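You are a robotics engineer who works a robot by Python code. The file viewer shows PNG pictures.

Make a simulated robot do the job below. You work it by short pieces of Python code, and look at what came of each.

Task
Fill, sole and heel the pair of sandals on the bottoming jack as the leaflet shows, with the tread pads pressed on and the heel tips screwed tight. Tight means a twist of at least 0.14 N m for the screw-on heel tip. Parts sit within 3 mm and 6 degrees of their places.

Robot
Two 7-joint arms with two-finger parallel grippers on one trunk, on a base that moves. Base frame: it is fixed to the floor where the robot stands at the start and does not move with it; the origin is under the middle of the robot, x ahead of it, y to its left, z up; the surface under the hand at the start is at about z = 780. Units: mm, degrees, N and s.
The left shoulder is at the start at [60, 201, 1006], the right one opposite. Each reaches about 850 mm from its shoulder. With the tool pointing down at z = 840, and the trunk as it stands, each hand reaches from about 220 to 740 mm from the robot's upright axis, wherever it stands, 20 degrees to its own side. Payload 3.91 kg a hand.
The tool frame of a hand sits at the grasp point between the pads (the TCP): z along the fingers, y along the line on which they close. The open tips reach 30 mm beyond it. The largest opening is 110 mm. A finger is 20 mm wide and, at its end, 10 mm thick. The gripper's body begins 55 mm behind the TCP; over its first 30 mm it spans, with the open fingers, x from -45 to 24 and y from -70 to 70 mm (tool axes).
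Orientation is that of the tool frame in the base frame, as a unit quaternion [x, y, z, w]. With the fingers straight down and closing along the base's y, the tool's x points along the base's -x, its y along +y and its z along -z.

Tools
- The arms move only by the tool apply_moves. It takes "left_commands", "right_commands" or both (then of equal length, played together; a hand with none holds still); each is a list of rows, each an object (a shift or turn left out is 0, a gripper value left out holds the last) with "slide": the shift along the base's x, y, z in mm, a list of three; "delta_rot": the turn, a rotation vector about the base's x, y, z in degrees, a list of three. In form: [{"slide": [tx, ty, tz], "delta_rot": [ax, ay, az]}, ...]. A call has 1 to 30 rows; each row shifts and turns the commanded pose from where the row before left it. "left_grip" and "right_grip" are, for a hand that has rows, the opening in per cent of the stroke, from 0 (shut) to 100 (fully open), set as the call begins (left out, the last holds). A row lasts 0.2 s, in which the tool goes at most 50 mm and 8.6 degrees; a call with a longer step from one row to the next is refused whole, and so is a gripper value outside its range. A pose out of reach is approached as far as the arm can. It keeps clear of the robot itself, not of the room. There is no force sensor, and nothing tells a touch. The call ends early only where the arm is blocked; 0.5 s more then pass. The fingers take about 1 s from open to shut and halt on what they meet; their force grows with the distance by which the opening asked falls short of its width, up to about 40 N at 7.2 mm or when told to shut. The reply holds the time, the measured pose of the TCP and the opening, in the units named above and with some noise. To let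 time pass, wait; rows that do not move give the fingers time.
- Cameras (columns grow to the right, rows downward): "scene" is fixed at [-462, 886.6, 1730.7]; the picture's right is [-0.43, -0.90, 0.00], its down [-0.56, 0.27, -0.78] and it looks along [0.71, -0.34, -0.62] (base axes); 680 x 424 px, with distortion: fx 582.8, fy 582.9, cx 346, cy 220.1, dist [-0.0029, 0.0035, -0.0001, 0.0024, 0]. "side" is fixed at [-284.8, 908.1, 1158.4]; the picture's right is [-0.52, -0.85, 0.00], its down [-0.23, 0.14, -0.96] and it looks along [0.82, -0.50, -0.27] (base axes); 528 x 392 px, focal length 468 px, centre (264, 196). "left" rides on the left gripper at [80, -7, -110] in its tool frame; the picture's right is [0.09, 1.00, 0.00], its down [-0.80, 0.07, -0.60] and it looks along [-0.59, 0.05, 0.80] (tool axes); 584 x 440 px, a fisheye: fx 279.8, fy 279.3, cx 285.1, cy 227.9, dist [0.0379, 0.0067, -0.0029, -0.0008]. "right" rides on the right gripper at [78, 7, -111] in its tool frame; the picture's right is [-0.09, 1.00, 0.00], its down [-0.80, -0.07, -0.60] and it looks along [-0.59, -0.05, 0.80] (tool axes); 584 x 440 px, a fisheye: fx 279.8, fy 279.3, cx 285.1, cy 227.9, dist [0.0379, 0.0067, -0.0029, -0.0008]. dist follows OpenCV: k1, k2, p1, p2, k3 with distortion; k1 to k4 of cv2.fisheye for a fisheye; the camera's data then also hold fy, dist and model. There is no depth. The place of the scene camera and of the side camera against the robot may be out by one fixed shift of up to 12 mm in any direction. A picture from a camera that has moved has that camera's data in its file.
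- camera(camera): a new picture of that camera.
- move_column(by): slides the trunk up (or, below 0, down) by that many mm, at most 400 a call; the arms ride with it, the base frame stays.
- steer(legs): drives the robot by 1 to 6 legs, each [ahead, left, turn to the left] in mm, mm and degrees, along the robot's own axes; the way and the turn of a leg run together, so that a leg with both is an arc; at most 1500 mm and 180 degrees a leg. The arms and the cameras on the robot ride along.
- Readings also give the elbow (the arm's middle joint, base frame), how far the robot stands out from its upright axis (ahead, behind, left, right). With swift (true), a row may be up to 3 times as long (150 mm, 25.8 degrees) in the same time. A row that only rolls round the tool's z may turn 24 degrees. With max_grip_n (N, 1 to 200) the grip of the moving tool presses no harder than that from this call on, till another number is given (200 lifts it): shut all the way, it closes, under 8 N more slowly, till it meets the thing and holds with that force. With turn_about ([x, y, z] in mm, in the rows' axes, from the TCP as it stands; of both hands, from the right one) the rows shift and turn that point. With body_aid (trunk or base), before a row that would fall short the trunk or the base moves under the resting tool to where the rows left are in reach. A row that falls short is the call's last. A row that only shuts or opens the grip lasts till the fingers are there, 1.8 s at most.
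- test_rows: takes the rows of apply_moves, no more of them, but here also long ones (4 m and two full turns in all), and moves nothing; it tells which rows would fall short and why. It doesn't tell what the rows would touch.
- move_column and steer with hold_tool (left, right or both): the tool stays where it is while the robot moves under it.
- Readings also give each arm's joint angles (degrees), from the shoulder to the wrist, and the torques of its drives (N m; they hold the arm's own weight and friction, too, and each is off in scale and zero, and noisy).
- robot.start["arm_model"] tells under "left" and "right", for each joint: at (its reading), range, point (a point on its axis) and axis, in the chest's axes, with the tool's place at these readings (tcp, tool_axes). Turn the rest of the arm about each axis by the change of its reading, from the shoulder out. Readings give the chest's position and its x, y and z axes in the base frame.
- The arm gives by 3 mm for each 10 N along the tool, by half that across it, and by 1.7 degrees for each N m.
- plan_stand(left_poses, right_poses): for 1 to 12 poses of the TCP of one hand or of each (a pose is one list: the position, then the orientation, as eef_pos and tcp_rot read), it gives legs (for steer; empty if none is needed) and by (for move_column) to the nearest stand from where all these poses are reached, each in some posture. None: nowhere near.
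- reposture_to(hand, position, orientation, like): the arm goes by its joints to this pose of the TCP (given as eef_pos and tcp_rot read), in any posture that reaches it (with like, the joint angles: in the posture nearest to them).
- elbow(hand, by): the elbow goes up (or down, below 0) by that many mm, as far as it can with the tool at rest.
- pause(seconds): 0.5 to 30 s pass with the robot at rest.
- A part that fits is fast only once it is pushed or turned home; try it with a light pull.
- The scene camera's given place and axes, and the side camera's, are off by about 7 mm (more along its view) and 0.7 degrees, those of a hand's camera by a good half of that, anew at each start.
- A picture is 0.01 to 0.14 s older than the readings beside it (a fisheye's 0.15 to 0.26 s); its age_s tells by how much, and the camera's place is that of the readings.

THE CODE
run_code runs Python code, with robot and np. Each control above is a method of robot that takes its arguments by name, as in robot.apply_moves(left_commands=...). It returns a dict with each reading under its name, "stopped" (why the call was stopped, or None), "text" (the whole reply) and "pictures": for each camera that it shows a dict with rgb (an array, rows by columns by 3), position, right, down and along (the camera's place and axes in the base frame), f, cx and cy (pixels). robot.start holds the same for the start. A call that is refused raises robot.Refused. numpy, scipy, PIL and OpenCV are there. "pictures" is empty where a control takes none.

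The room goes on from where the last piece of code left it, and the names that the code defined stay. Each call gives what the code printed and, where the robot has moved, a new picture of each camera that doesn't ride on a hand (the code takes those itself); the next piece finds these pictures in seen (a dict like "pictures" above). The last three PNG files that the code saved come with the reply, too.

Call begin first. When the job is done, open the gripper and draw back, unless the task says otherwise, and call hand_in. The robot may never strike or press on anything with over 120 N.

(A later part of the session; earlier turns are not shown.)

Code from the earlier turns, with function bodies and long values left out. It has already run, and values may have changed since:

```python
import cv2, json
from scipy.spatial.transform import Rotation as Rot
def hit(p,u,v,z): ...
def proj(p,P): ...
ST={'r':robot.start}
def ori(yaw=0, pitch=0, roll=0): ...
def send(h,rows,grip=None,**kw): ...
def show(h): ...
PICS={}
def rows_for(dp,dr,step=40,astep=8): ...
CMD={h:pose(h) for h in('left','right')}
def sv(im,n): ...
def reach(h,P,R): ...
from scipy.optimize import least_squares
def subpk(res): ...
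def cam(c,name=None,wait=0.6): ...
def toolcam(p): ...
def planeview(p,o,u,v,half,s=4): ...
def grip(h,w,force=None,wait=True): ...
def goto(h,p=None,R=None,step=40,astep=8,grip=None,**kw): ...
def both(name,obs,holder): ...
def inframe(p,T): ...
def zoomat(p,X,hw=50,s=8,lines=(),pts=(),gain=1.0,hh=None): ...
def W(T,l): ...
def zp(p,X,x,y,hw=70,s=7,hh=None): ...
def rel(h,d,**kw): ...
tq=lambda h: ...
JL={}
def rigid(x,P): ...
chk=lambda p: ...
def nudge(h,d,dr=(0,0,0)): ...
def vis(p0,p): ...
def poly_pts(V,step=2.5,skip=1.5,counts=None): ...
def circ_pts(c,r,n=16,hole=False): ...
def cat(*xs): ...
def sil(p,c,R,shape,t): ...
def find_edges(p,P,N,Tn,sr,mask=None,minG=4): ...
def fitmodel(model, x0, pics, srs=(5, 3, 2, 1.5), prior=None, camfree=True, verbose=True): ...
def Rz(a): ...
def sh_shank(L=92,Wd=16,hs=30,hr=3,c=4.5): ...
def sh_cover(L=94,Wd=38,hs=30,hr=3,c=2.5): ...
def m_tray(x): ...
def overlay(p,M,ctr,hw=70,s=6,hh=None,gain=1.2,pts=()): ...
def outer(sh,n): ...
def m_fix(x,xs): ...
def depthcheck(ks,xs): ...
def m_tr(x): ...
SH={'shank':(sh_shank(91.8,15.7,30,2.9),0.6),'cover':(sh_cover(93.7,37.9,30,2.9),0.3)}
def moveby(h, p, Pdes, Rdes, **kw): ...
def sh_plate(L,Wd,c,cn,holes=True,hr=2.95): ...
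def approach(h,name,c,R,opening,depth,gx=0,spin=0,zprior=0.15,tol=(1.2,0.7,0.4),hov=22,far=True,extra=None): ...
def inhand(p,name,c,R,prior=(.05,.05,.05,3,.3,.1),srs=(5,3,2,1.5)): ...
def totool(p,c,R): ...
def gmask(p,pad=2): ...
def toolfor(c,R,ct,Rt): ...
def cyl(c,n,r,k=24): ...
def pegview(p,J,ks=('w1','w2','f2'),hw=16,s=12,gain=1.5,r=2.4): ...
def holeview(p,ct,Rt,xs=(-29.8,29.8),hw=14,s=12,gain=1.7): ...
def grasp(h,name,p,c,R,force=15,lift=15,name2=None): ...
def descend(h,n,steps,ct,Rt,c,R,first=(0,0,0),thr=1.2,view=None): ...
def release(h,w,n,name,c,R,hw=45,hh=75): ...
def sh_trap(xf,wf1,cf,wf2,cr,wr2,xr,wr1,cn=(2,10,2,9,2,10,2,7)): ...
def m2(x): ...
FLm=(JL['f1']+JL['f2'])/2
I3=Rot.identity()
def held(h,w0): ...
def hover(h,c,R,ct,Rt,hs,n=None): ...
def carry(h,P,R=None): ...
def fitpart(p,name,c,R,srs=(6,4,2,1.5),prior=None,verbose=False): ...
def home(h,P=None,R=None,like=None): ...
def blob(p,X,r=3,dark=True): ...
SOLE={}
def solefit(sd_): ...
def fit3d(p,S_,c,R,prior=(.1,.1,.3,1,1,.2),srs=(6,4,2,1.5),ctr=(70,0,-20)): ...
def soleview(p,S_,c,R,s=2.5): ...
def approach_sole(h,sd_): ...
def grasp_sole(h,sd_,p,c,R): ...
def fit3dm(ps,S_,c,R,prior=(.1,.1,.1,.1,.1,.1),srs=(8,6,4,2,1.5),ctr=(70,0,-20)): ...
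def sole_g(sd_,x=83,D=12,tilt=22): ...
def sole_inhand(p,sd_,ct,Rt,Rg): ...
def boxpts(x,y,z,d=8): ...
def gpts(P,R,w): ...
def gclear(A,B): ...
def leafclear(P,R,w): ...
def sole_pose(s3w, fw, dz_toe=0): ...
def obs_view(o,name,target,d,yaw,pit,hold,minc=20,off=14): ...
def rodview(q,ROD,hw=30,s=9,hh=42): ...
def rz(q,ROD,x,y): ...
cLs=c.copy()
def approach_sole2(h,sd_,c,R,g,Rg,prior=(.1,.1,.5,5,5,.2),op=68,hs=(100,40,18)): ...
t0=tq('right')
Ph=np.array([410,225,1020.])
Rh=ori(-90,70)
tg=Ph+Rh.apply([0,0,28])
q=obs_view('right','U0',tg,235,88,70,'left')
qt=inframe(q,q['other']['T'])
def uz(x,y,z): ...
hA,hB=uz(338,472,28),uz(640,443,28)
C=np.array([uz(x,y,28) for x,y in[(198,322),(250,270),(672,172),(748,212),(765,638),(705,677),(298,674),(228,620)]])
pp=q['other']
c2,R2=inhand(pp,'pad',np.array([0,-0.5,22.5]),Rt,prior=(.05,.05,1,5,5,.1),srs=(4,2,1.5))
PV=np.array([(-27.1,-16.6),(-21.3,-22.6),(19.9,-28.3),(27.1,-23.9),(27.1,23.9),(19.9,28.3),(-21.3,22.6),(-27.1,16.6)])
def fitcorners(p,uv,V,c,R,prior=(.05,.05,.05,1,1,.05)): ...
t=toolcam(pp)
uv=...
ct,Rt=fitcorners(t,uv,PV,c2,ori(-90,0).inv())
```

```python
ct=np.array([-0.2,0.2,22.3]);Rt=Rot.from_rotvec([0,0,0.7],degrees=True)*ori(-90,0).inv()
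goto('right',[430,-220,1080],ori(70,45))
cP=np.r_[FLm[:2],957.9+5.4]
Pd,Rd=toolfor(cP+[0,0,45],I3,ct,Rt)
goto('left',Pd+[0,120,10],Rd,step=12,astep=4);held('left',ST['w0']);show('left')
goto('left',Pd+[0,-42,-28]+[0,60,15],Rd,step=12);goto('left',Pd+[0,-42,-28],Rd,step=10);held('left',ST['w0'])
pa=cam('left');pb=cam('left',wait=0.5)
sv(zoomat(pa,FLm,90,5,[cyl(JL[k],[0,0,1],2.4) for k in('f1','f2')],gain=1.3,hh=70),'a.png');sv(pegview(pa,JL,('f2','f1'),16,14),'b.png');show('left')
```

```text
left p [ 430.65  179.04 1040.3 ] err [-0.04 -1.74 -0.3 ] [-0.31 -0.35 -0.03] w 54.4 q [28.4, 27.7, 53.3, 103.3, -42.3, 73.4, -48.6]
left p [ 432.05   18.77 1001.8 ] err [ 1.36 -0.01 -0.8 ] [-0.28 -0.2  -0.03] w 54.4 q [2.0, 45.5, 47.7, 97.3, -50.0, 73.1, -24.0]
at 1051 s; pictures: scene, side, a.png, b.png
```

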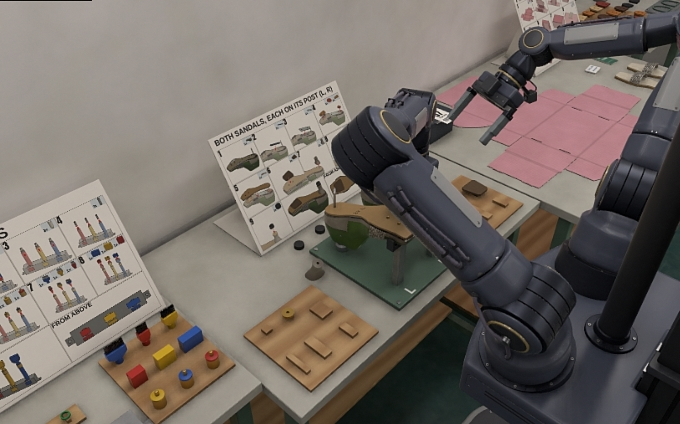

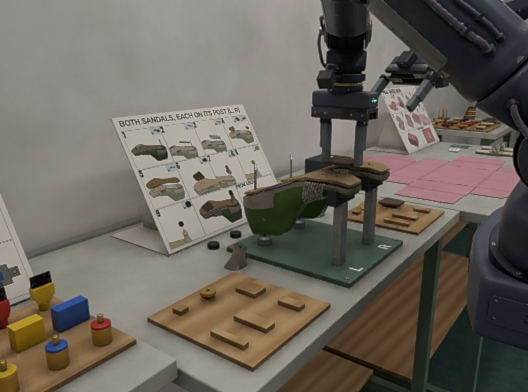

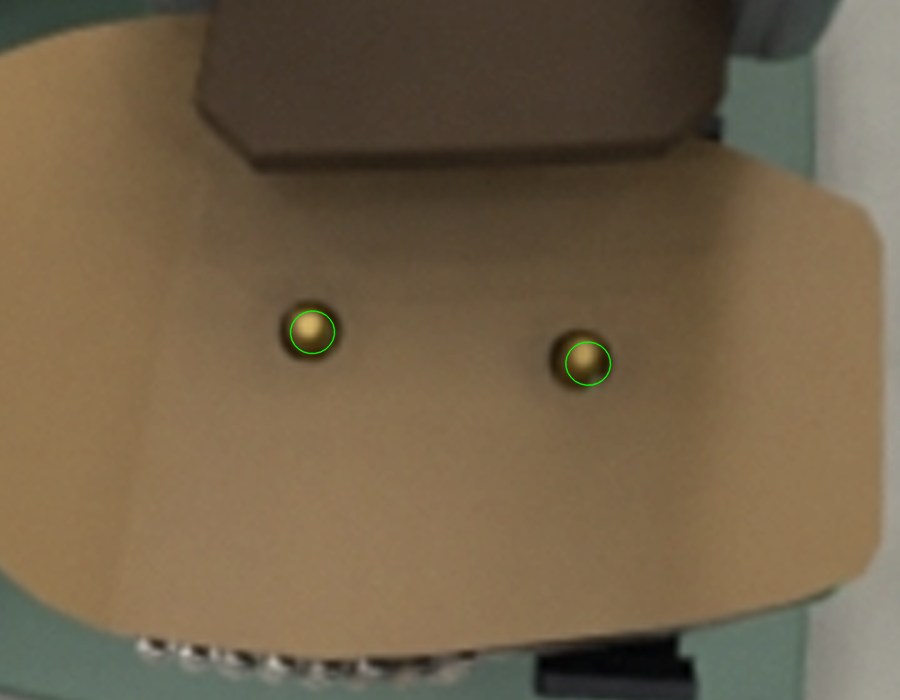

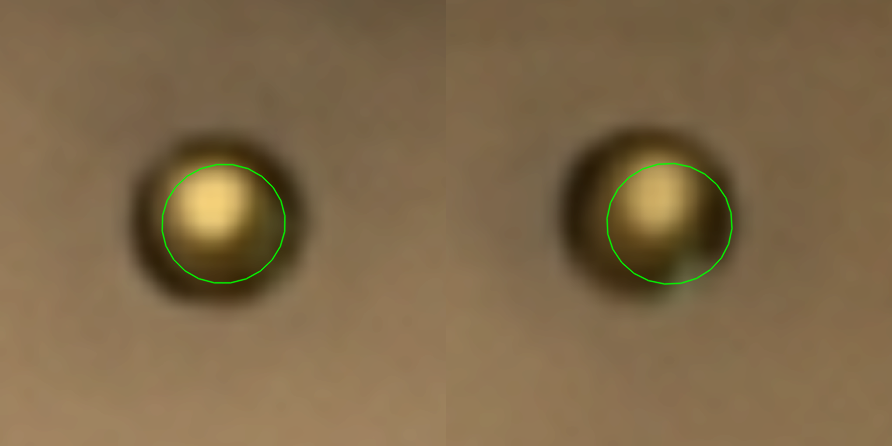

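```python
def pegtips(p,J,r=1.6):
    out=[]
    for k in('f2','f1'):
        uv=blob(p,J[k]-[0,0,2],3.4);g=p['rgb'].astype(float)[...,:2].sum(-1);g=cv2.GaussianBlur(g,(0,0),0.7)
        x,y=int(round(uv[0])),int(round(uv[1]));w=g[y-3:y+4,x-3:x+4];m=np.clip((w-w.min())/(w.max()-w.min())-0.6,0,1);yy,xx=np.mgrid[y-3:y+4,x-3:x+4]
        out.append(hit(p,(m*xx).sum()/m.sum(),(m*yy).sum()/m.sum(),J[k][2]))
    return np.array(out)
def solefit_xy(p,sd_,c):
    c1,R1=fit3d(p,SOLE[sd_],c,I3,prior=(.1,.1,20,20,20,3),srs=(3,2,1.5),ctr=(-15,0,0));return c1+R1.apply([-15,0,0])
for p_ in(pa,pb):
    T_=pegtips(p_,JL);s_=solefit_xy(p_,'L',cLs);print(T_.mean(0),T_[0]-T_[1],s_,ST['res'],T_.mean(0)-s_)
print([hit(*zp(pa,JL[k],x,y,16,14),961.05) for k,x,y in(('f2',212,204),('f1',655-446,198))])
offP=T_.mean(0)-s_;cP=np.r_[np.mean([pegtips(p_,JL).mean(0) for p_ in(pa,pb)],0)[:2],963.3]
p=hover('left',cP,I3,ct,Rt,[14,9.5]);s_=solefit_xy(p,'L',cLs);print('pegs by sole',s_+offP,ST['res'],'pad',W(p['T'],ct))
sv(soleview(p,SOLE['L'],s_+[15,0,0],I3),'a.png')
```

```text
[431.48  59.7  961.05] [29.88  0.05  0.07] [431.58  59.77 957.89] (129, np.float64(0.18)) [-0.11 -0.07  3.16]
[431.48  59.69 961.05] [29.88  0.06  0.07] [431.6   59.78 957.89] (129, np.float64(0.17)) [-0.12 -0.09  3.16]
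[array([446.36,  59.77, 961.05]), array([416.58,  59.76, 961.05])]
hover [ 1.25 -1.06  9.58] [ 0.23  0.16 -0.02]
pegs by sole [430.57  60.22 961.05] (98, np.float64(0.27)) pad [432.73  58.63 972.88]
at 1053 s; pictures: scene, side, a.png
```

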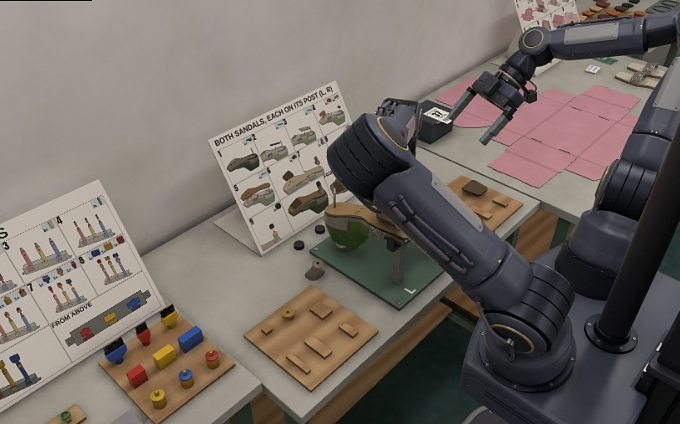

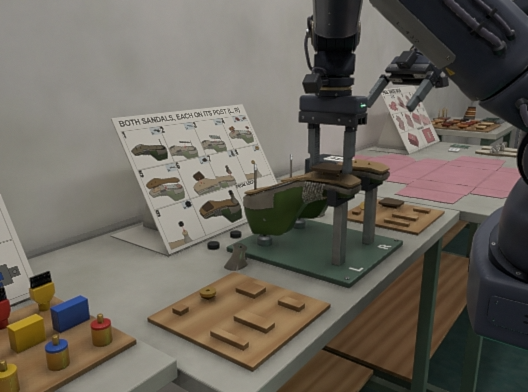

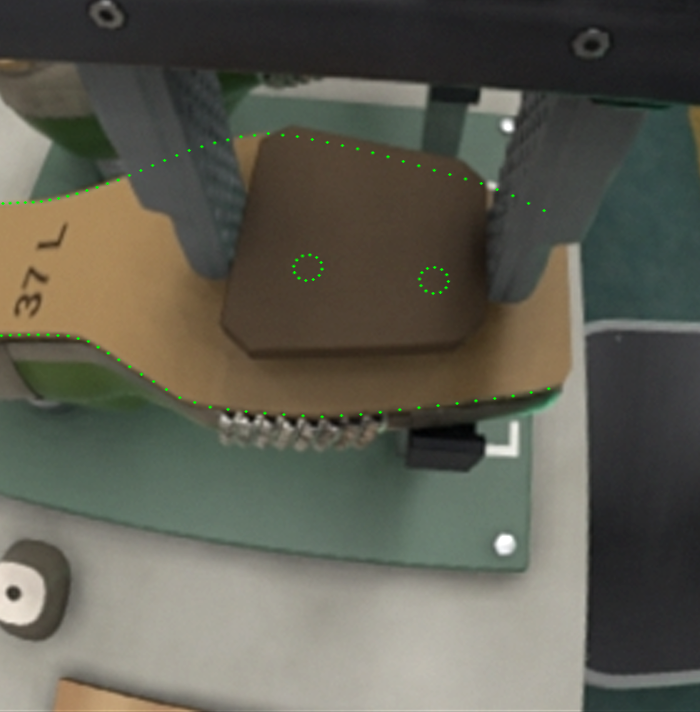

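```python
def planeshift(pa,p,o,u,v,half=(12,20),sr=5,s=6):
    A=cv2.cvtColor(planeview(pa,o,u,v,half,s),cv2.COLOR_RGB2GRAY);B=cv2.cvtColor(planeview(p,o,u,v,(half[0]+sr,half[1]+sr),s),cv2.COLOR_RGB2GRAY)
    r=subpk(cv2.matchTemplate(B,A,cv2.TM_CCOEFF_NORMED));return np.array(u)*(r[0]/s-sr)-np.array(v)*(r[1]/s-sr),r[2],A,B
uW=np.array([np.cos(np.radians(22)),0,-np.sin(np.radians(22))]);vB=np.array([0,1.,0])
oT=cLs+[76,-3,-22.8]
d,cc,A,B=planeshift(pa,p,oT,uW,vB,(11,17));print('text',d,cc)
uT=np.array([np.cos(np.radians(12.4)),0,np.sin(np.radians(12.4))])
d2,cc2,A2,B2=planeshift(pa,p,cLs+[-61,17,-4.3],uT,vB,(7,9),4);print('toe',d2,cc2)
H=max(x.shape[0] for x in(A,B,A2,B2));sv(np.hstack([np.pad(x,((0,H-x.shape[0]),(0,5))) for x in(A,B,A2,B2)]),'a.png')
print('pad',W(p['T'],ct),'pegs',cP+d,cP+d2)
```

```text
text [-0.85 -0.    0.34] 0.9902399182319641
toe [0.59 2.2  0.13] 0.8494685888290405
pad [432.73  58.63 972.88] pegs [430.63  59.69 963.64] [432.06  61.89 963.43]
at 1053 s; pictures: a.png
```

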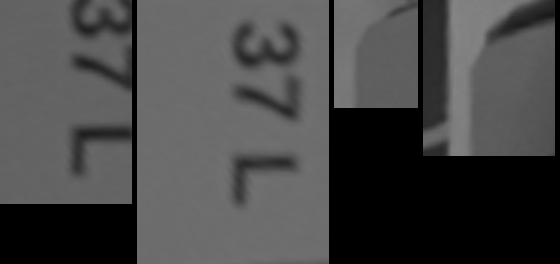

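```python
def padcheck(p,pa,cS_,sd_,cP,ct):
    sg=1 if sd_=='L' else -1
    s_=solefit_xy(p,sd_,cS_);d,cc,_,_=planeshift(pa,p,cS_+[84,2*sg,-26],uW,vB,(9,19));d2,cc2,_,_=planeshift(pa,p,cS_+[-61,10*sg,-4.3],uT,vB,(7,5),4) if False else (np.zeros(3),0,0,0)
    P_=W(p['T'],ct);print('pad-pegs: readings',P_-cP,'outline',(P_-s_-offP)[:2],'text',(P_-cP-d)[:2],'w',p['w'],'tq',(tq(p['hand'])-t0)[:6])
t0=tq('left')
rel('left',[-1.4,1.3,-3.5],step=2);p=cam('left');padcheck(p,pa,cLs,'L',cP,ct)
q=obs_view('right','V3',FLm+[0,0,3],275,80,64,'left')
if q: sv(zoomat(q,FLm,50,11,[cyl(JL[k],[0,0,1],2.4) for k in('f1','f2')],gain=1.8,hh=30),'a.png')
```

```text
pad-pegs: readings [-1.53  1.56  6.42] outline [-0.19  0.02] text [0.09 0.22] w 54.4 tq [-0.07 -0.21 -0.08  0.13  0.01  0.  ]
at 1057 s; pictures: scene, side, a.png
```

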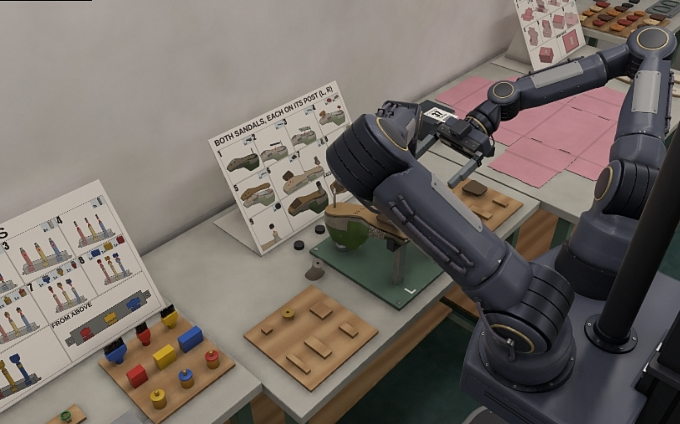

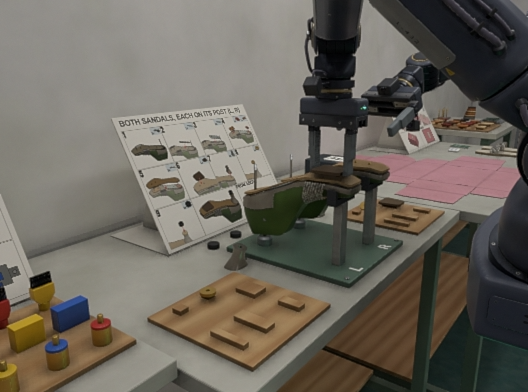

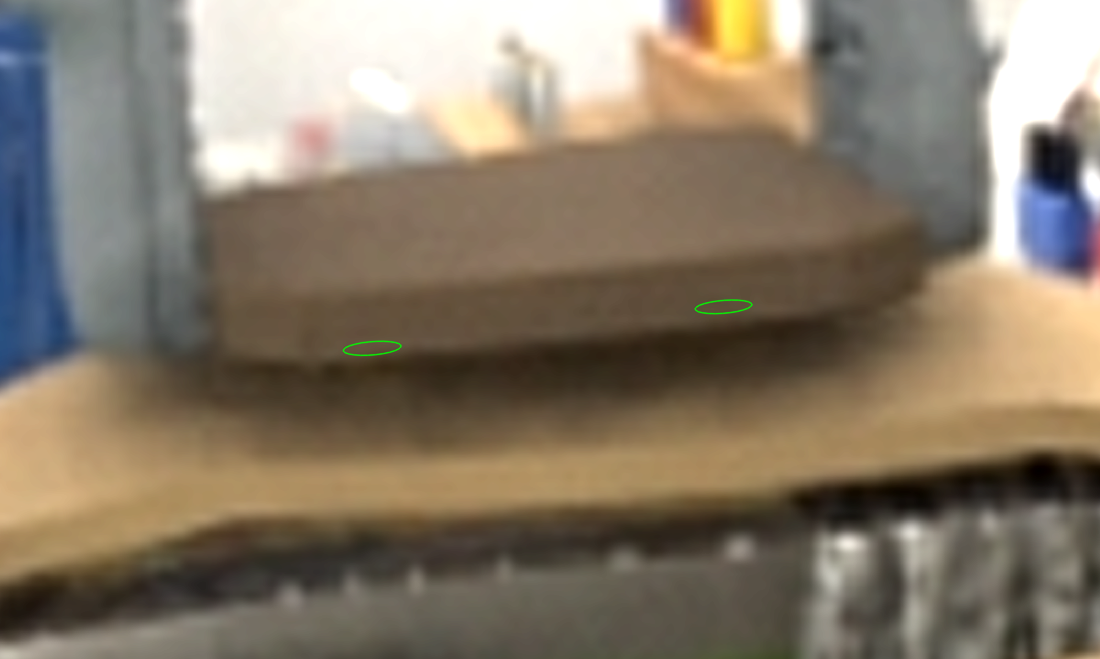

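```python
t0=tq('left');ims=[]
for d in[2,1.3,1.0,1.0,1.0]:
    rel('left',[0,0,-d],step=2);q=both('V3','right','left');p=q['other'];padcheck(p,pa,cLs,'L',cP,ct);dt=tq('left')-t0
    ims.append(zoomat(q,FLm,45,6,gain=1.8,hh=22)[:262,:538])
    if dt[1]+dt[3]>1.6:break
while len(ims)%2: ims.append(ims[-1]*0)
sv(np.vstack([np.hstack(ims[i:i+2]) for i in range(0,len(ims),2)]),'a.png')
sv(overlay(toolcam(p),[(ct,Rt,*SH['pad'])],ct,90,4,hh=75,gain=1.6),'b.png')
```

```text
pad-pegs: readings [-2.11  0.08  3.99] outline [-0.64 -0.51] text [-0.4  -0.29] w 54.4 tq [ 0.03 -0.25  0.13  0.19  0.02  0.02]
pad-pegs: readings [-1.09  0.03  3.37] outline [-0.5  -0.29] text [-0.49  0.03] w 54.4 tq [-0.11 -0.41  0.    0.08  0.    0.  ]
pad-pegs: readings [-0.83  0.66  1.31] outline [ 0.47 -0.82] text [ 0.65 -0.45] w 54.4 tq [-0.09  0.75  0.11  0.99  0.34 -0.03]
at 1060 s; pictures: scene, side, a.png, b.png
```

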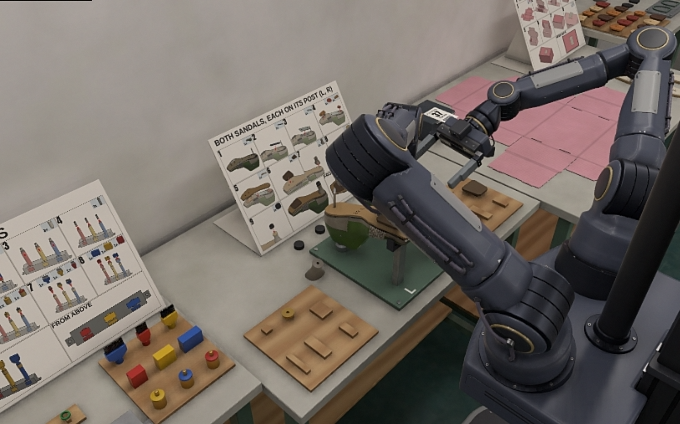

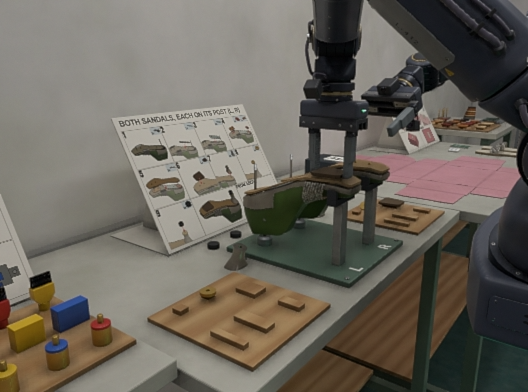

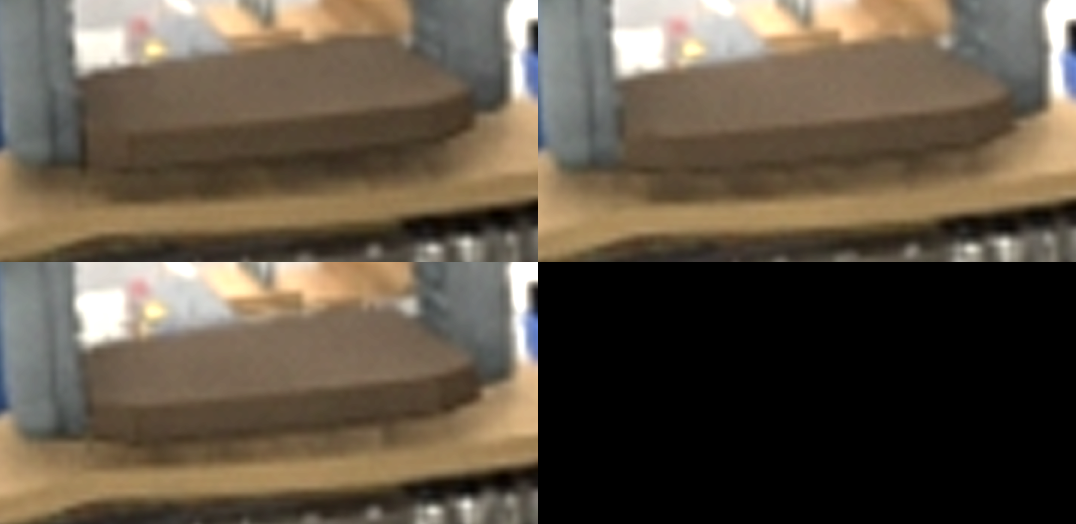

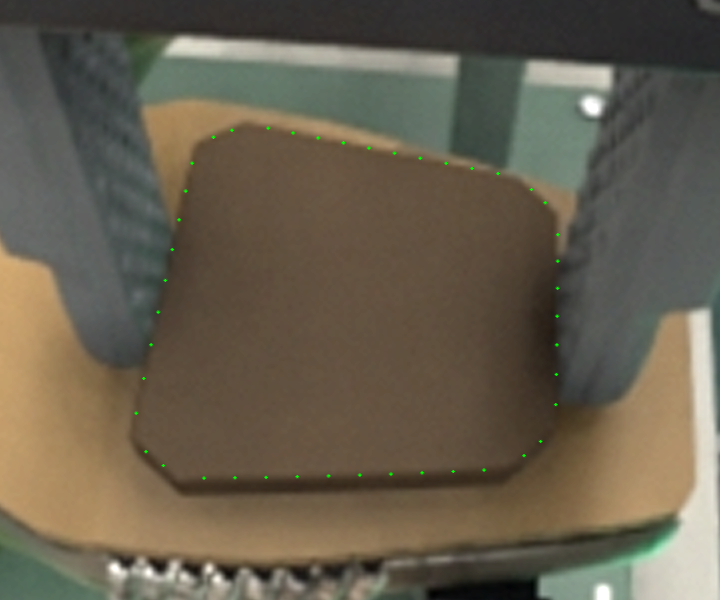

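```python
rel('left',[0,0,0.4]);grip('left',68);rel('left',[0,0,6],step=3);rel('left',[0,0,14],step=7)
q=both('V3','right','left');p=q['other']
c_,R_=fitpart(p,'pad',cP+[0,0,1],I3,prior=[.05,.05,.3,3,3,.1],srs=(3,2,1.5));s_=solefit_xy(p,'L',cLs);print(c_-s_-offP*[1,1,0],R_.as_rotvec(degrees=True),ST['bias'])
sv(zoomat(q,FLm,50,11,gain=1.6,hh=25),'a.png');sv(overlay(p,[(c_,R_,*SH['pad'])],c_,90,4,hh=75,gain=1.4),'b.png');PICS['padL0']=q
```

```text
[-0.69  0.29  6.59] [-0.01  0.    0.57] 0.13913225844776606
at 1064 s; pictures: scene, side, a.png, b.png
```

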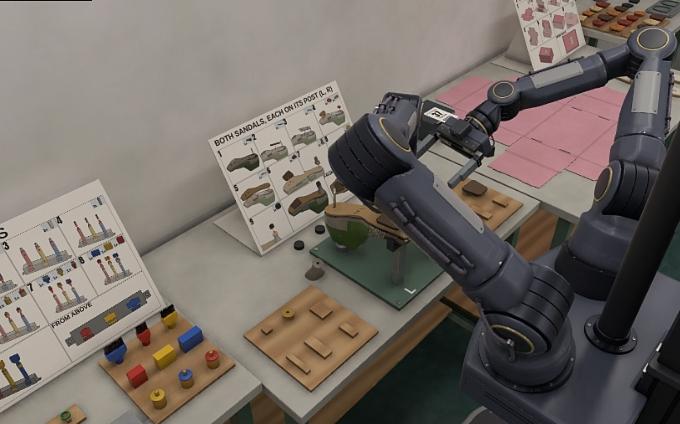

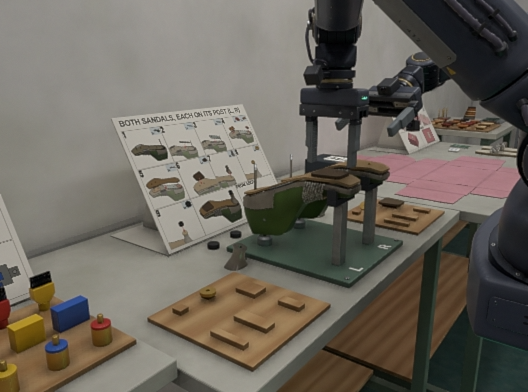

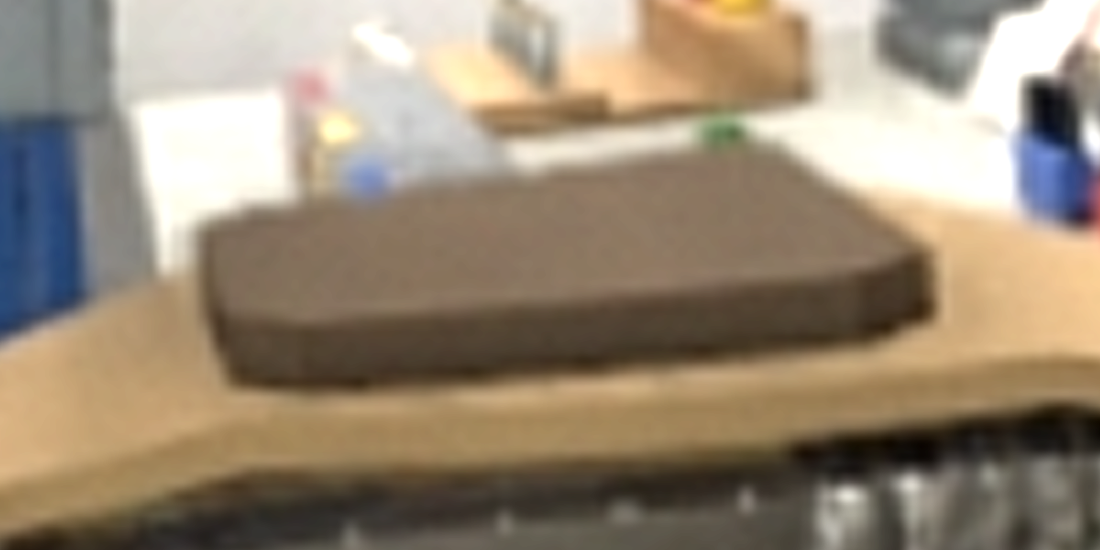

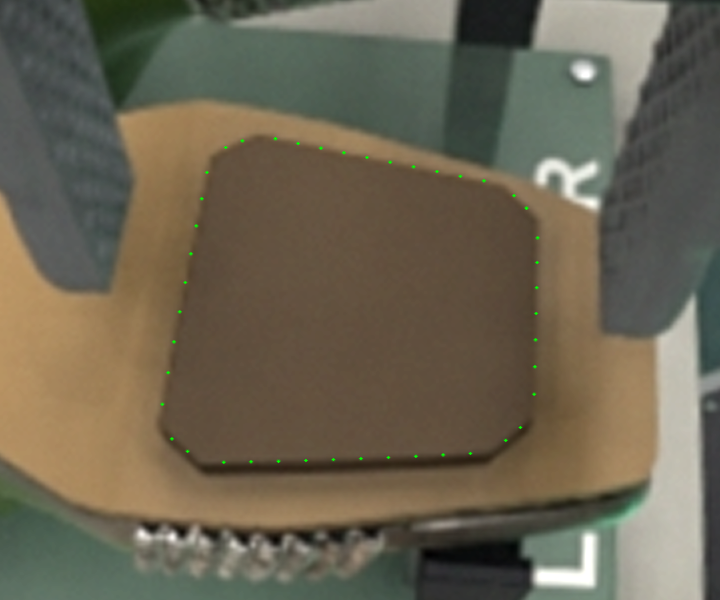

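```python
def edge_track(q0,q,X,hw=(14,5),sr=5):
    u,v=proj(q0,X);x,y=int(round(u)),int(round(v));a=q0['rgb'].astype(np.float32).sum(-1);b=q['rgb'].astype(np.float32).sum(-1)
    r=subpk(cv2.matchTemplate(b[y-hw[1]-sr:y+hw[1]+sr+1,x-hw[0]-sr:x+hw[0]+sr+1],a[y-hw[1]:y+hw[1]+1,x-hw[0]:x+hw[0]+1],cv2.TM_CCOEFF_NORMED))
    return None if r is None else np.array([r[0]-sr,r[1]-sr,r[2]]).round(2)
def profile(q,X,z0=-16,z1=12,half=10):
    # vertical brightness profile on a plane facing the camera
    im=planeview(q,X+[0,0,(z0+z1)/2],[1,0,0],[0,0,1],(half,(z1-z0)/2),10).astype(float);return im.mean(1)
def press(h,o,c,sg,depths,top):
    Rd=CMD[h][1];grip(h,0,force=30);goto(h,np.r_[c[:2],top+30+3],Rd,step=6);q0=both('x',o,h);t0=tq(h);ims=[zoomat(q0,c,45,6,gain=1.6,hh=22)[:262,:538]]
    for d in depths:
        r=send(h,rows_for(np.r_[c[:2],top+30-d]-CMD[h][0],np.zeros(3),step=1.5));CMD[h]=(np.r_[c[:2],top+30-d],Rd)
        q=both('x',o,h);P=q['other']['T'][0];dt=tq(h)-t0
        print('cmd',d,'tip z',round(P[2]-30,2),'give',round(P[2]-CMD[h][0][2],1),'xy',P[:2]-c[:2],'tq',dt[:6],'pad',edge_track(q0,q,c+[-19,-22*sg,0],(7,4)),edge_track(q0,q,c+[22,-27*sg,0],(7,4)),'sole',edge_track(q0,q,c+[5,-36*sg,-12]),r.get('stopped'))
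        ims.append(zoomat(q,c,45,6,gain=1.6,hh=22)[:262,:538])
        if r.get('stopped') or P[2]-CMD[h][0][2]>17:break
    return q0,ims
q0,ims=press('left','right',np.r_[cP[:2],963.3],1,[0,2,4,6,9,12],963.8)
while len(ims)%3: ims.append(ims[-1]*0)
sv(np.vstack([np.hstack(ims[i:i+3]) for i in range(0,len(ims),3)]),'a.png')
```

```text
cmd 0 tip z 964.45 give 0.7 xy [ 1.37 -0.75] tq [-0.08 -0.25 -0.39 -0.06  0.   -0.01] pad [-0.24  0.28  0.99] [-0.02  0.08  1.  ] sole [0.07 0.04 0.99] None
cmd 2 tip z 964.09 give 2.3 xy [ 0.15 -0.55] tq [-0.01  1.36 -0.88  0.73  0.14 -0.17] pad None [-0.08 -0.06  1.  ] sole [ 0.04 -0.03  0.98] None
cmd 4 tip z 964.51 give 4.7 xy [-0.02 -0.71] tq [ 0.64  2.72 -1.98  0.74 -0.18 -0.3 ] pad [0.07 0.38 0.94] [-0.23  0.33  0.99] sole [-0.24 -0.01  0.98] None
cmd 6 tip z 964.44 give 6.6 xy [-0.11 -0.87] tq [ 0.79  4.96 -2.74  2.19  0.12 -0.56] pad [0.05 0.35 0.96] [-0.28  0.32  0.99] sole [-0.42 -0.04  0.97] None
cmd 9 tip z 964.44 give 9.6 xy [-0.12 -0.95] tq [ 1.45  7.35 -3.94  3.18  0.02 -0.91] pad [0.1  0.36 0.96] [-0.38  0.36  0.98] sole [-0.22 -0.02  0.97] None
cmd 12 tip z 964.31 give 12.5 xy [ 0.27 -1.51] tq [ 2.22 10.59 -5.99  4.93  0.12 -1.2 ] pad [-0.99  0.29  0.98] [-1.02  0.18  1.  ] sole [-1.04 -0.12  0.94] None
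at 1075 s; pictures: scene, side, a.png
```

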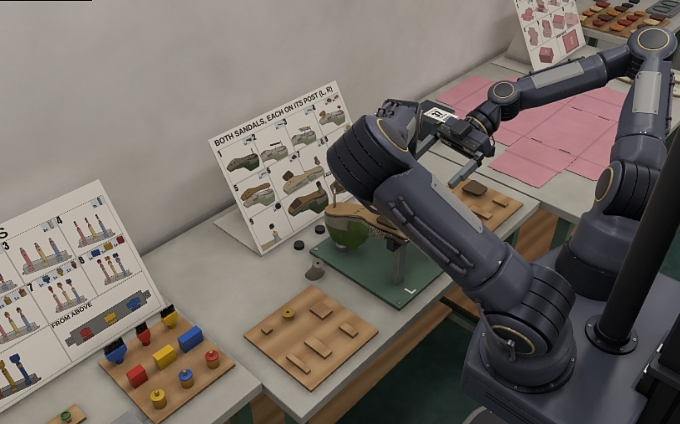

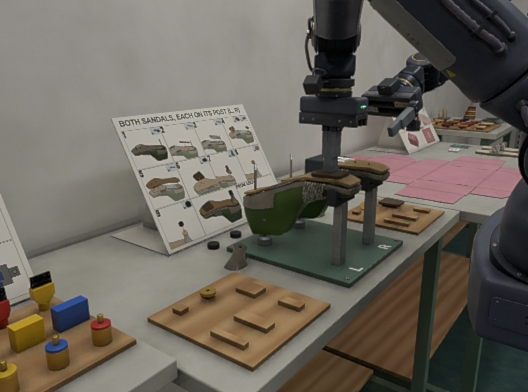

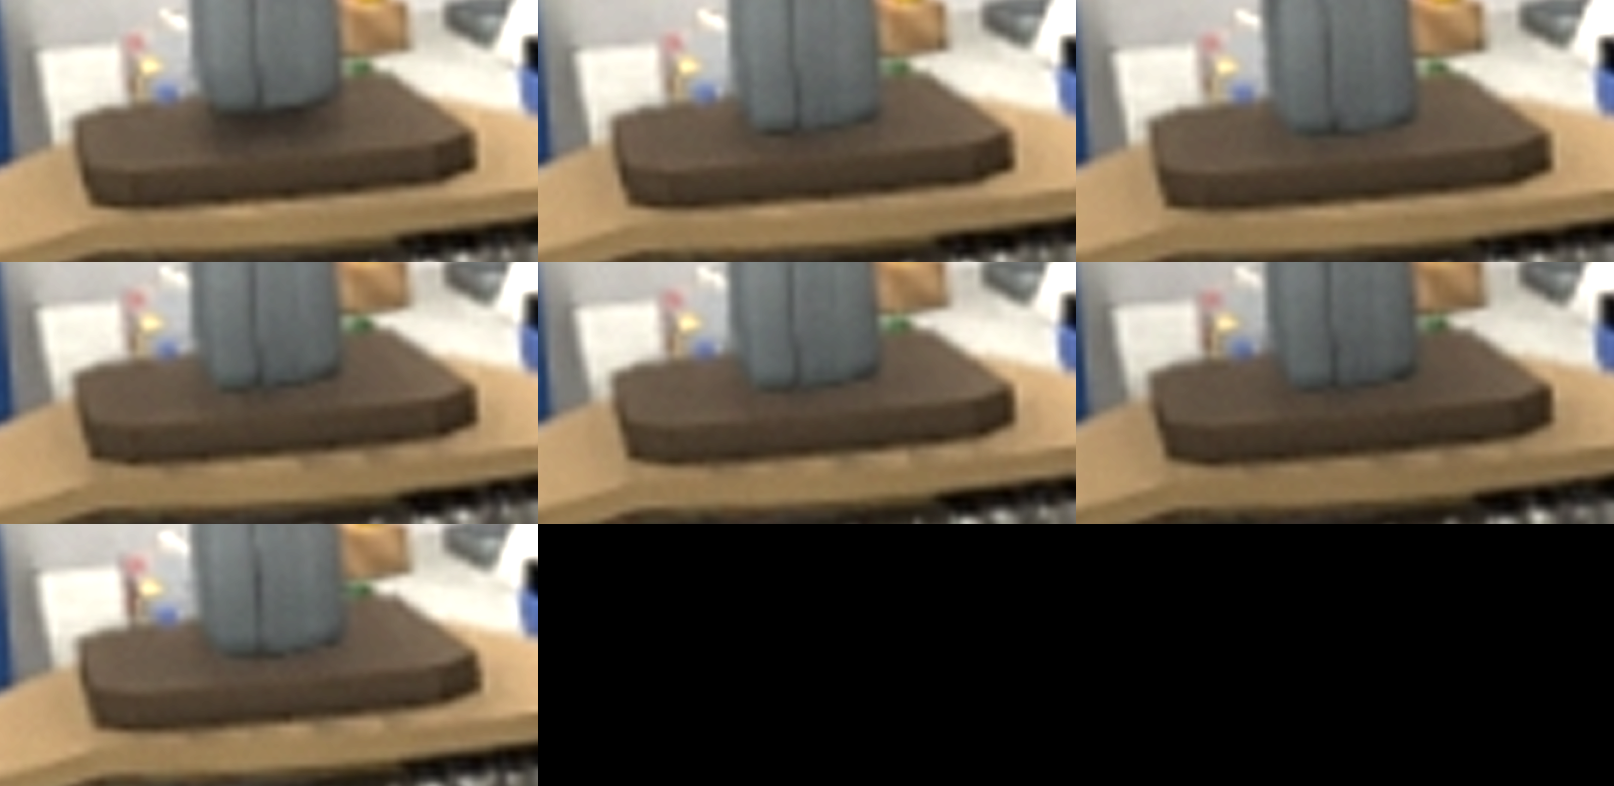

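```python
h='left';c=np.r_[cP[:2],963.3];Rd=CMD[h][1]
r=send(h,rows_for(np.array([0,0,-3.5]),np.zeros(3),step=1.2));CMD[h]=(CMD[h][0]+[0,0,-3.5],Rd);q=both('x','right',h);P=q['other']['T'][0]
print('tip',P[2]-30,'give',P[2]-CMD[h][0][2],(tq(h)-t0)[:6],r.get('stopped'),edge_track(q0,q,c+[-19,-22,0],(7,4)),edge_track(q0,q,c+[22,-27,0],(7,4)),edge_track(q0,q,c+[5,-36,-12]))
send(h,rows_for(np.array([0,0,12.]),np.zeros(3),step=3));CMD[h]=(CMD[h][0]+[0,0,12],Rd);rel(h,[0,0,14],step=5)
q=both('x','right',h);print(edge_track(q0,q,c+[-19,-22,0],(7,4)),edge_track(q0,q,c+[22,-27,0],(7,4)),edge_track(q0,q,c+[5,-36,-12]))
grip(h,68);q1=both('padL1','right',h);p=q1['other']
c_,R_=fitpart(p,'pad',cP+[0,0,1],I3,prior=[.05,.05,.3,3,3,.1],srs=(3,2,1.5));s_=solefit_xy(p,'L',cLs);print(c_,c_-s_-offP*[1,1,0],R_.as_rotvec(degrees=True),ST['bias'])
sv(np.vstack([zoomat(x,FLm,50,11,gain=1.6,hh=22)[:482,:1098] for x in(PICS['padL0'],q1)]),'a.png')
```

```text
tip 964.2988010442275 give 15.998801044227548 [ 2.79 12.64 -6.7   6.15  0.21 -1.4 ] None [-5.07  0.25  0.97] [-1.35 -0.05  0.98] [-1.17 -0.45  0.88]
None [-0.32  0.76  0.98] [-0.13  0.09  0.97]
[430.    59.97 965.89] [-0.96  0.74  8.  ] [0.06 0.   0.18] 0.1031074206016751
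at 1081 s; pictures: scene, side, a.png
```

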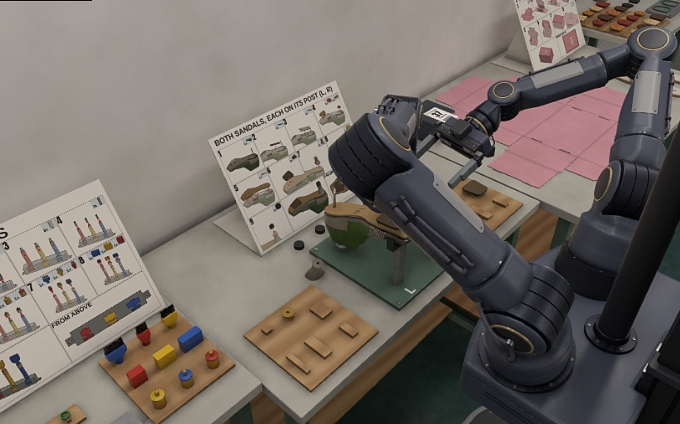

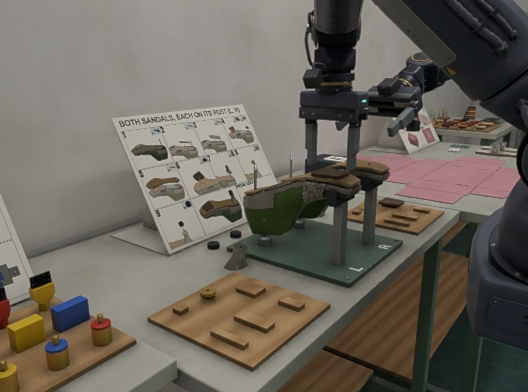

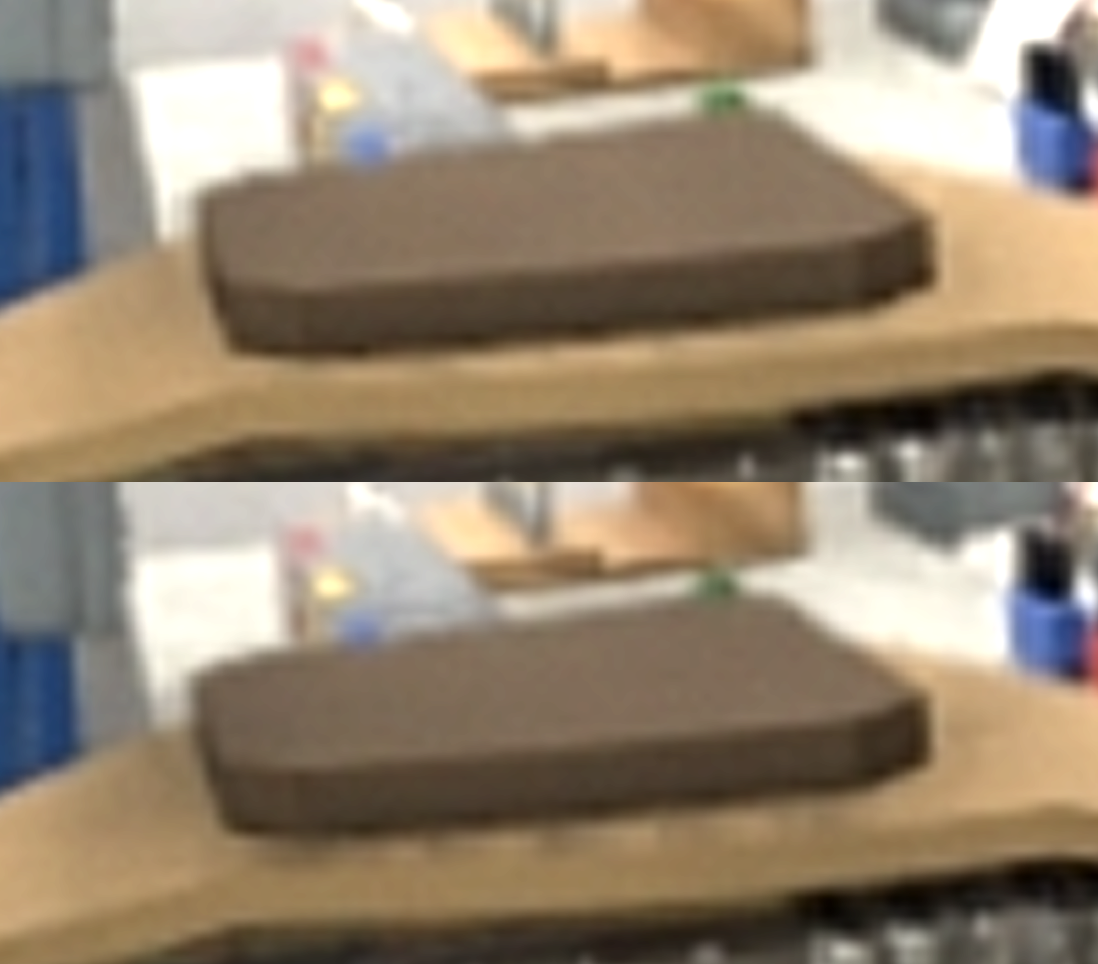

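```python
def pulltest(h,o,c,sg,top):
    Rd=CMD[h][1];p=cam(h);c_,R_=fitpart(p,'pad',np.r_[c[:2],top],I3,prior=[.05,.05,3,3,3,.1],srs=(3,2,1.5))
    moveby(h,p,np.r_[c_[:2],top+30-4.3],Rd,step=6);p=cam(h);c_,R_=fitpart(p,'pad',np.r_[c[:2],top],I3,prior=[.05,.05,3,3,3,.1],srs=(3,2,1.5));print('pre',p['T'][0]-c_)
    if np.abs(p['T'][0]-c_-[0,0,25.7]).max()>0.7: moveby(h,p,c_+[0,0,25.7],Rd)
    w=grip(h,0,force=7);q0=both('x',o,h);t0=tq(h);ims=[zoomat(q0,c,60,6,gain=1.6,hh=35)[:418,:718]];print('w',q0['other']['w'])
    for d in(1.2,1.2):
        rel(h,[0,0,d]);q=both('x',o,h);print('z',q['other']['T'][0][2]-q0['other']['T'][0][2],(tq(h)-t0)[:4],'pad',edge_track(q0,q,c+[22,-27*sg,0],(7,4)),'sole',edge_track(q0,q,c+[5,-36*sg,-12]),'last',edge_track(q0,q,c+[20,-38*sg,-28],(12,6)))
    ims.append(zoomat(q,c,60,6,gain=1.6,hh=35)[:418,:718])
    rel(h,[0,0,-2.4],step=1.2);grip(h,68);rel(h,[0,0,20],step=5);q=both('x',o,h);print('after pad',edge_track(q0,q,c+[22,-27*sg,0],(7,4)),'sole',edge_track(q0,q,c+[5,-36*sg,-12]),'last',edge_track(q0,q,c+[20,-38*sg,-28],(12,6)))
    ims.append(zoomat(q,c,60,6,gain=1.6,hh=35)[:418,:718]);sv(np.vstack(ims),'a.png')
pulltest('left','right',np.r_[cP[:2],963.3],1,964.4)
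```

```text
pre [ 0.04  0.26 25.86]
w 55.0
z 0.5757962134034642 [-0.81 -1.94  1.35 -0.03] pad [-0.09  0.54  0.97] sole [-0.08  0.49  0.87] last [-0.11  0.05  0.99]
z 1.175403137866624 [-1.41 -2.07  2.02  0.53] pad [-0.01  1.14  0.99] sole [0.21 1.13 0.96] last [-0.04  0.07  0.99]
after pad [ 0.43 -0.16  0.94] sole [0.29 0.04 0.97] last [0.12 0.01 0.99]
at 1091 s; pictures: scene, side, a.png
```

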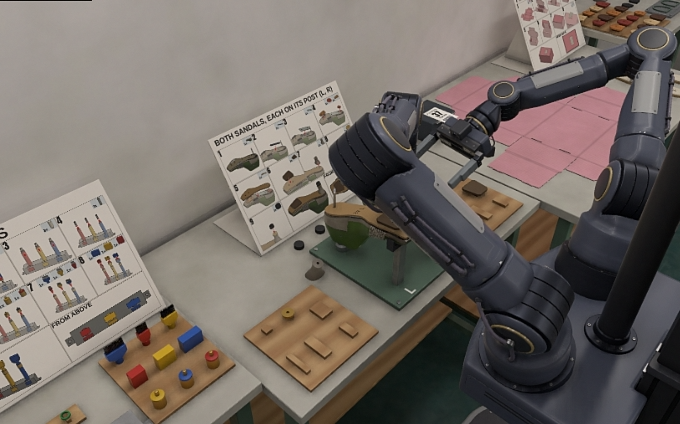

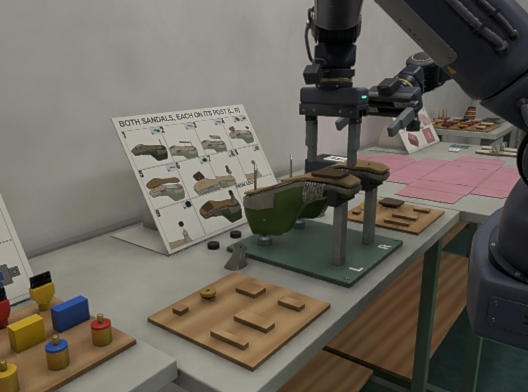

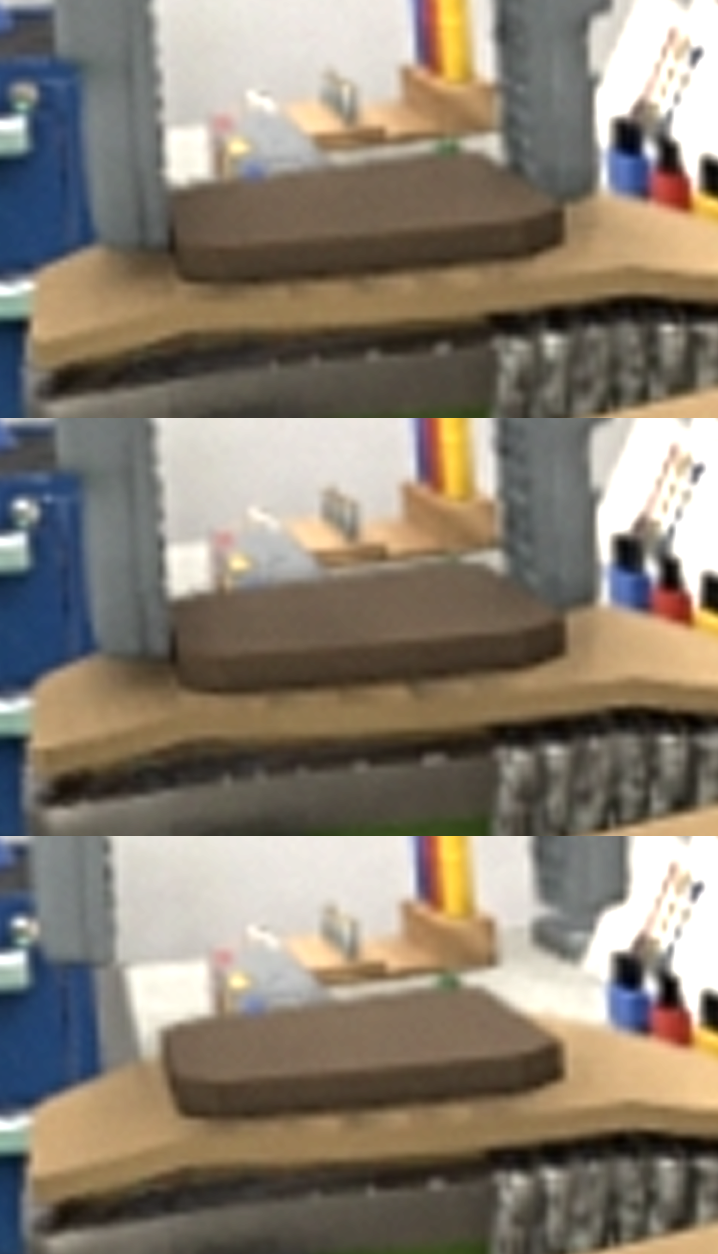

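```python
rel('left',[0,20,50],grip=100);goto('left',[440,230,1060],ori(-70,30))
goto('right',[470,-330,1020],ori(60,10));goto('right',[475,-359,940],ori(90,0));show('right')
p,c,R=approach('right','pad',[474.8,-359.3,802.6],I3,72,7.0,spin=90,zprior=1.0,far=False,tol=(0.8,1.0,0.6))
sv(overlay(p,[(c,R,*SH['pad'])],c,90,4,hh=75),'a.png');show('right')
```

```text
right p [ 478.77 -356.8   940.5 ] err [3.77 2.2  0.5 ] [-0.1   0.35 -0.09] w 109.5 q [42.5, 35.6, 37.6, 92.3, -46.7, 63.4, -77.1]
0 part [ 471.12 -359.66  802.61] [ 0.   -0.    0.06] err [ 6.    0.83 22.08] bias 1.32 
1 part [ 472.24 -359.36  802.6 ] [ 0.   -0.    0.19] err [0.42 0.06 9.76] bias 1.42 
2 part [ 472.52 -358.36  802.68] [ 0.   -0.    0.29] err [-1.29 -0.57  0.06] bias 0.42 
3 part [ 473.22 -358.98  802.8 ] [-0.   -0.    0.06] err [0.48 0.32 0.18] bias 0.38 
right p [ 473.06 -358.2   826.1 ] err [0.54 0.16 0.42] [-0.03 -0.16 -0.12] w 72.7 q [42.5, 47.5, 30.1, 94.7, -57.5, 49.6, -70.9]
at 1103 s; pictures: scene, side, a.png
```

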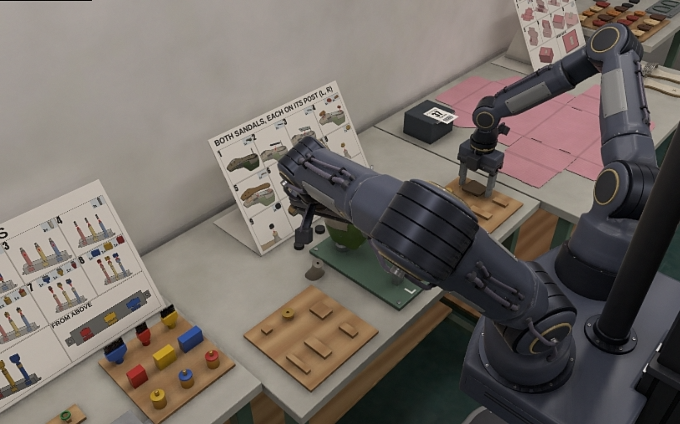

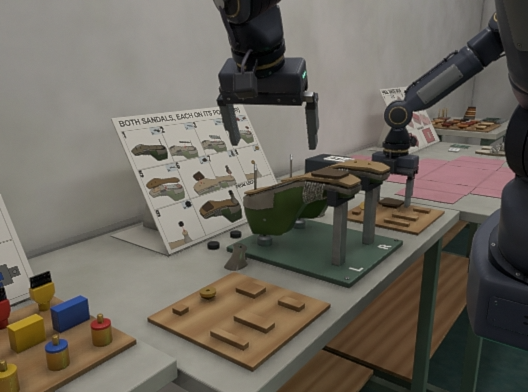

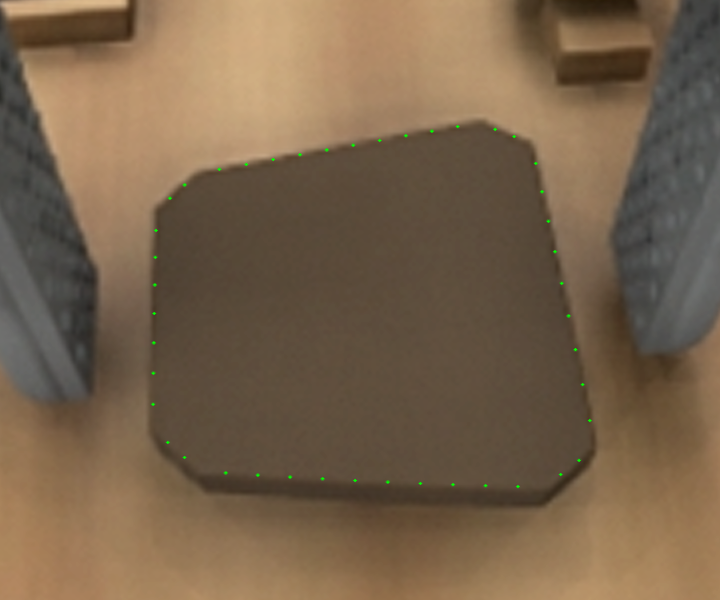

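```python
p2,ct,Rt=grasp('right','pad',p,c,R,force=15);ST['w0']=p2['w']
goto('right',[440,-300,930],ori(90,15),step=14,astep=4);held('right',ST['w0']);show('right')
Ph=np.array([410,-235,1020.]);Rh=ori(90,70);print(reach('right',Ph,Rh))
goto('right',Ph,Rh,step=12,astep=4);held('right',ST['w0']);tg=Ph+Rh.apply([0,0,28])
q=obs_view('left','U1',tg,235,-88,70,'right')
if q: sv(zoomat(q,tg,60,8,gain=1.8),'a.png');print(q['position']);t=toolcam(q['other']);sv(zoomat(t,np.array([0,0,22.5]),90,5,gain=1.6,hh=75),'b.png')
show('left');show('right')
```

```text
width 54.9 54.9 before [ 0.3   0.56 23.18] in hand [ 0.39  0.03 22.36] [ 0.01 -0.01 -0.15] bias 0.10
right p [ 438.56 -300.01  930.4 ] err [-1.44 -0.01  0.4 ] [-0.15  0.29 -0.45] w 54.9 q [51.7, 35.0, 45.7, 101.8, -35.9, 56.8, -80.1]
(True, 'every row is in reach')
[ 403.91   25.45 1043.68]
left p [ 414.71 -104.61 1073.5 ] err [1.31 0.91 0.96] [ 0.2   0.1  -0.07] w 110.0 q [25.5, 57.0, 66.4, 110.8, -13.0, 16.7, -60.9]
right p [ 411.32 -237.06 1018.5 ] err [ 1.32 -2.06 -1.5 ] [-0.22  0.32 -0.11] w 54.9 q [76.3, 51.0, 69.5, 100.7, 1.8, 68.8, -102.0]
at 1117 s; pictures: scene, side, a.png, b.png
```

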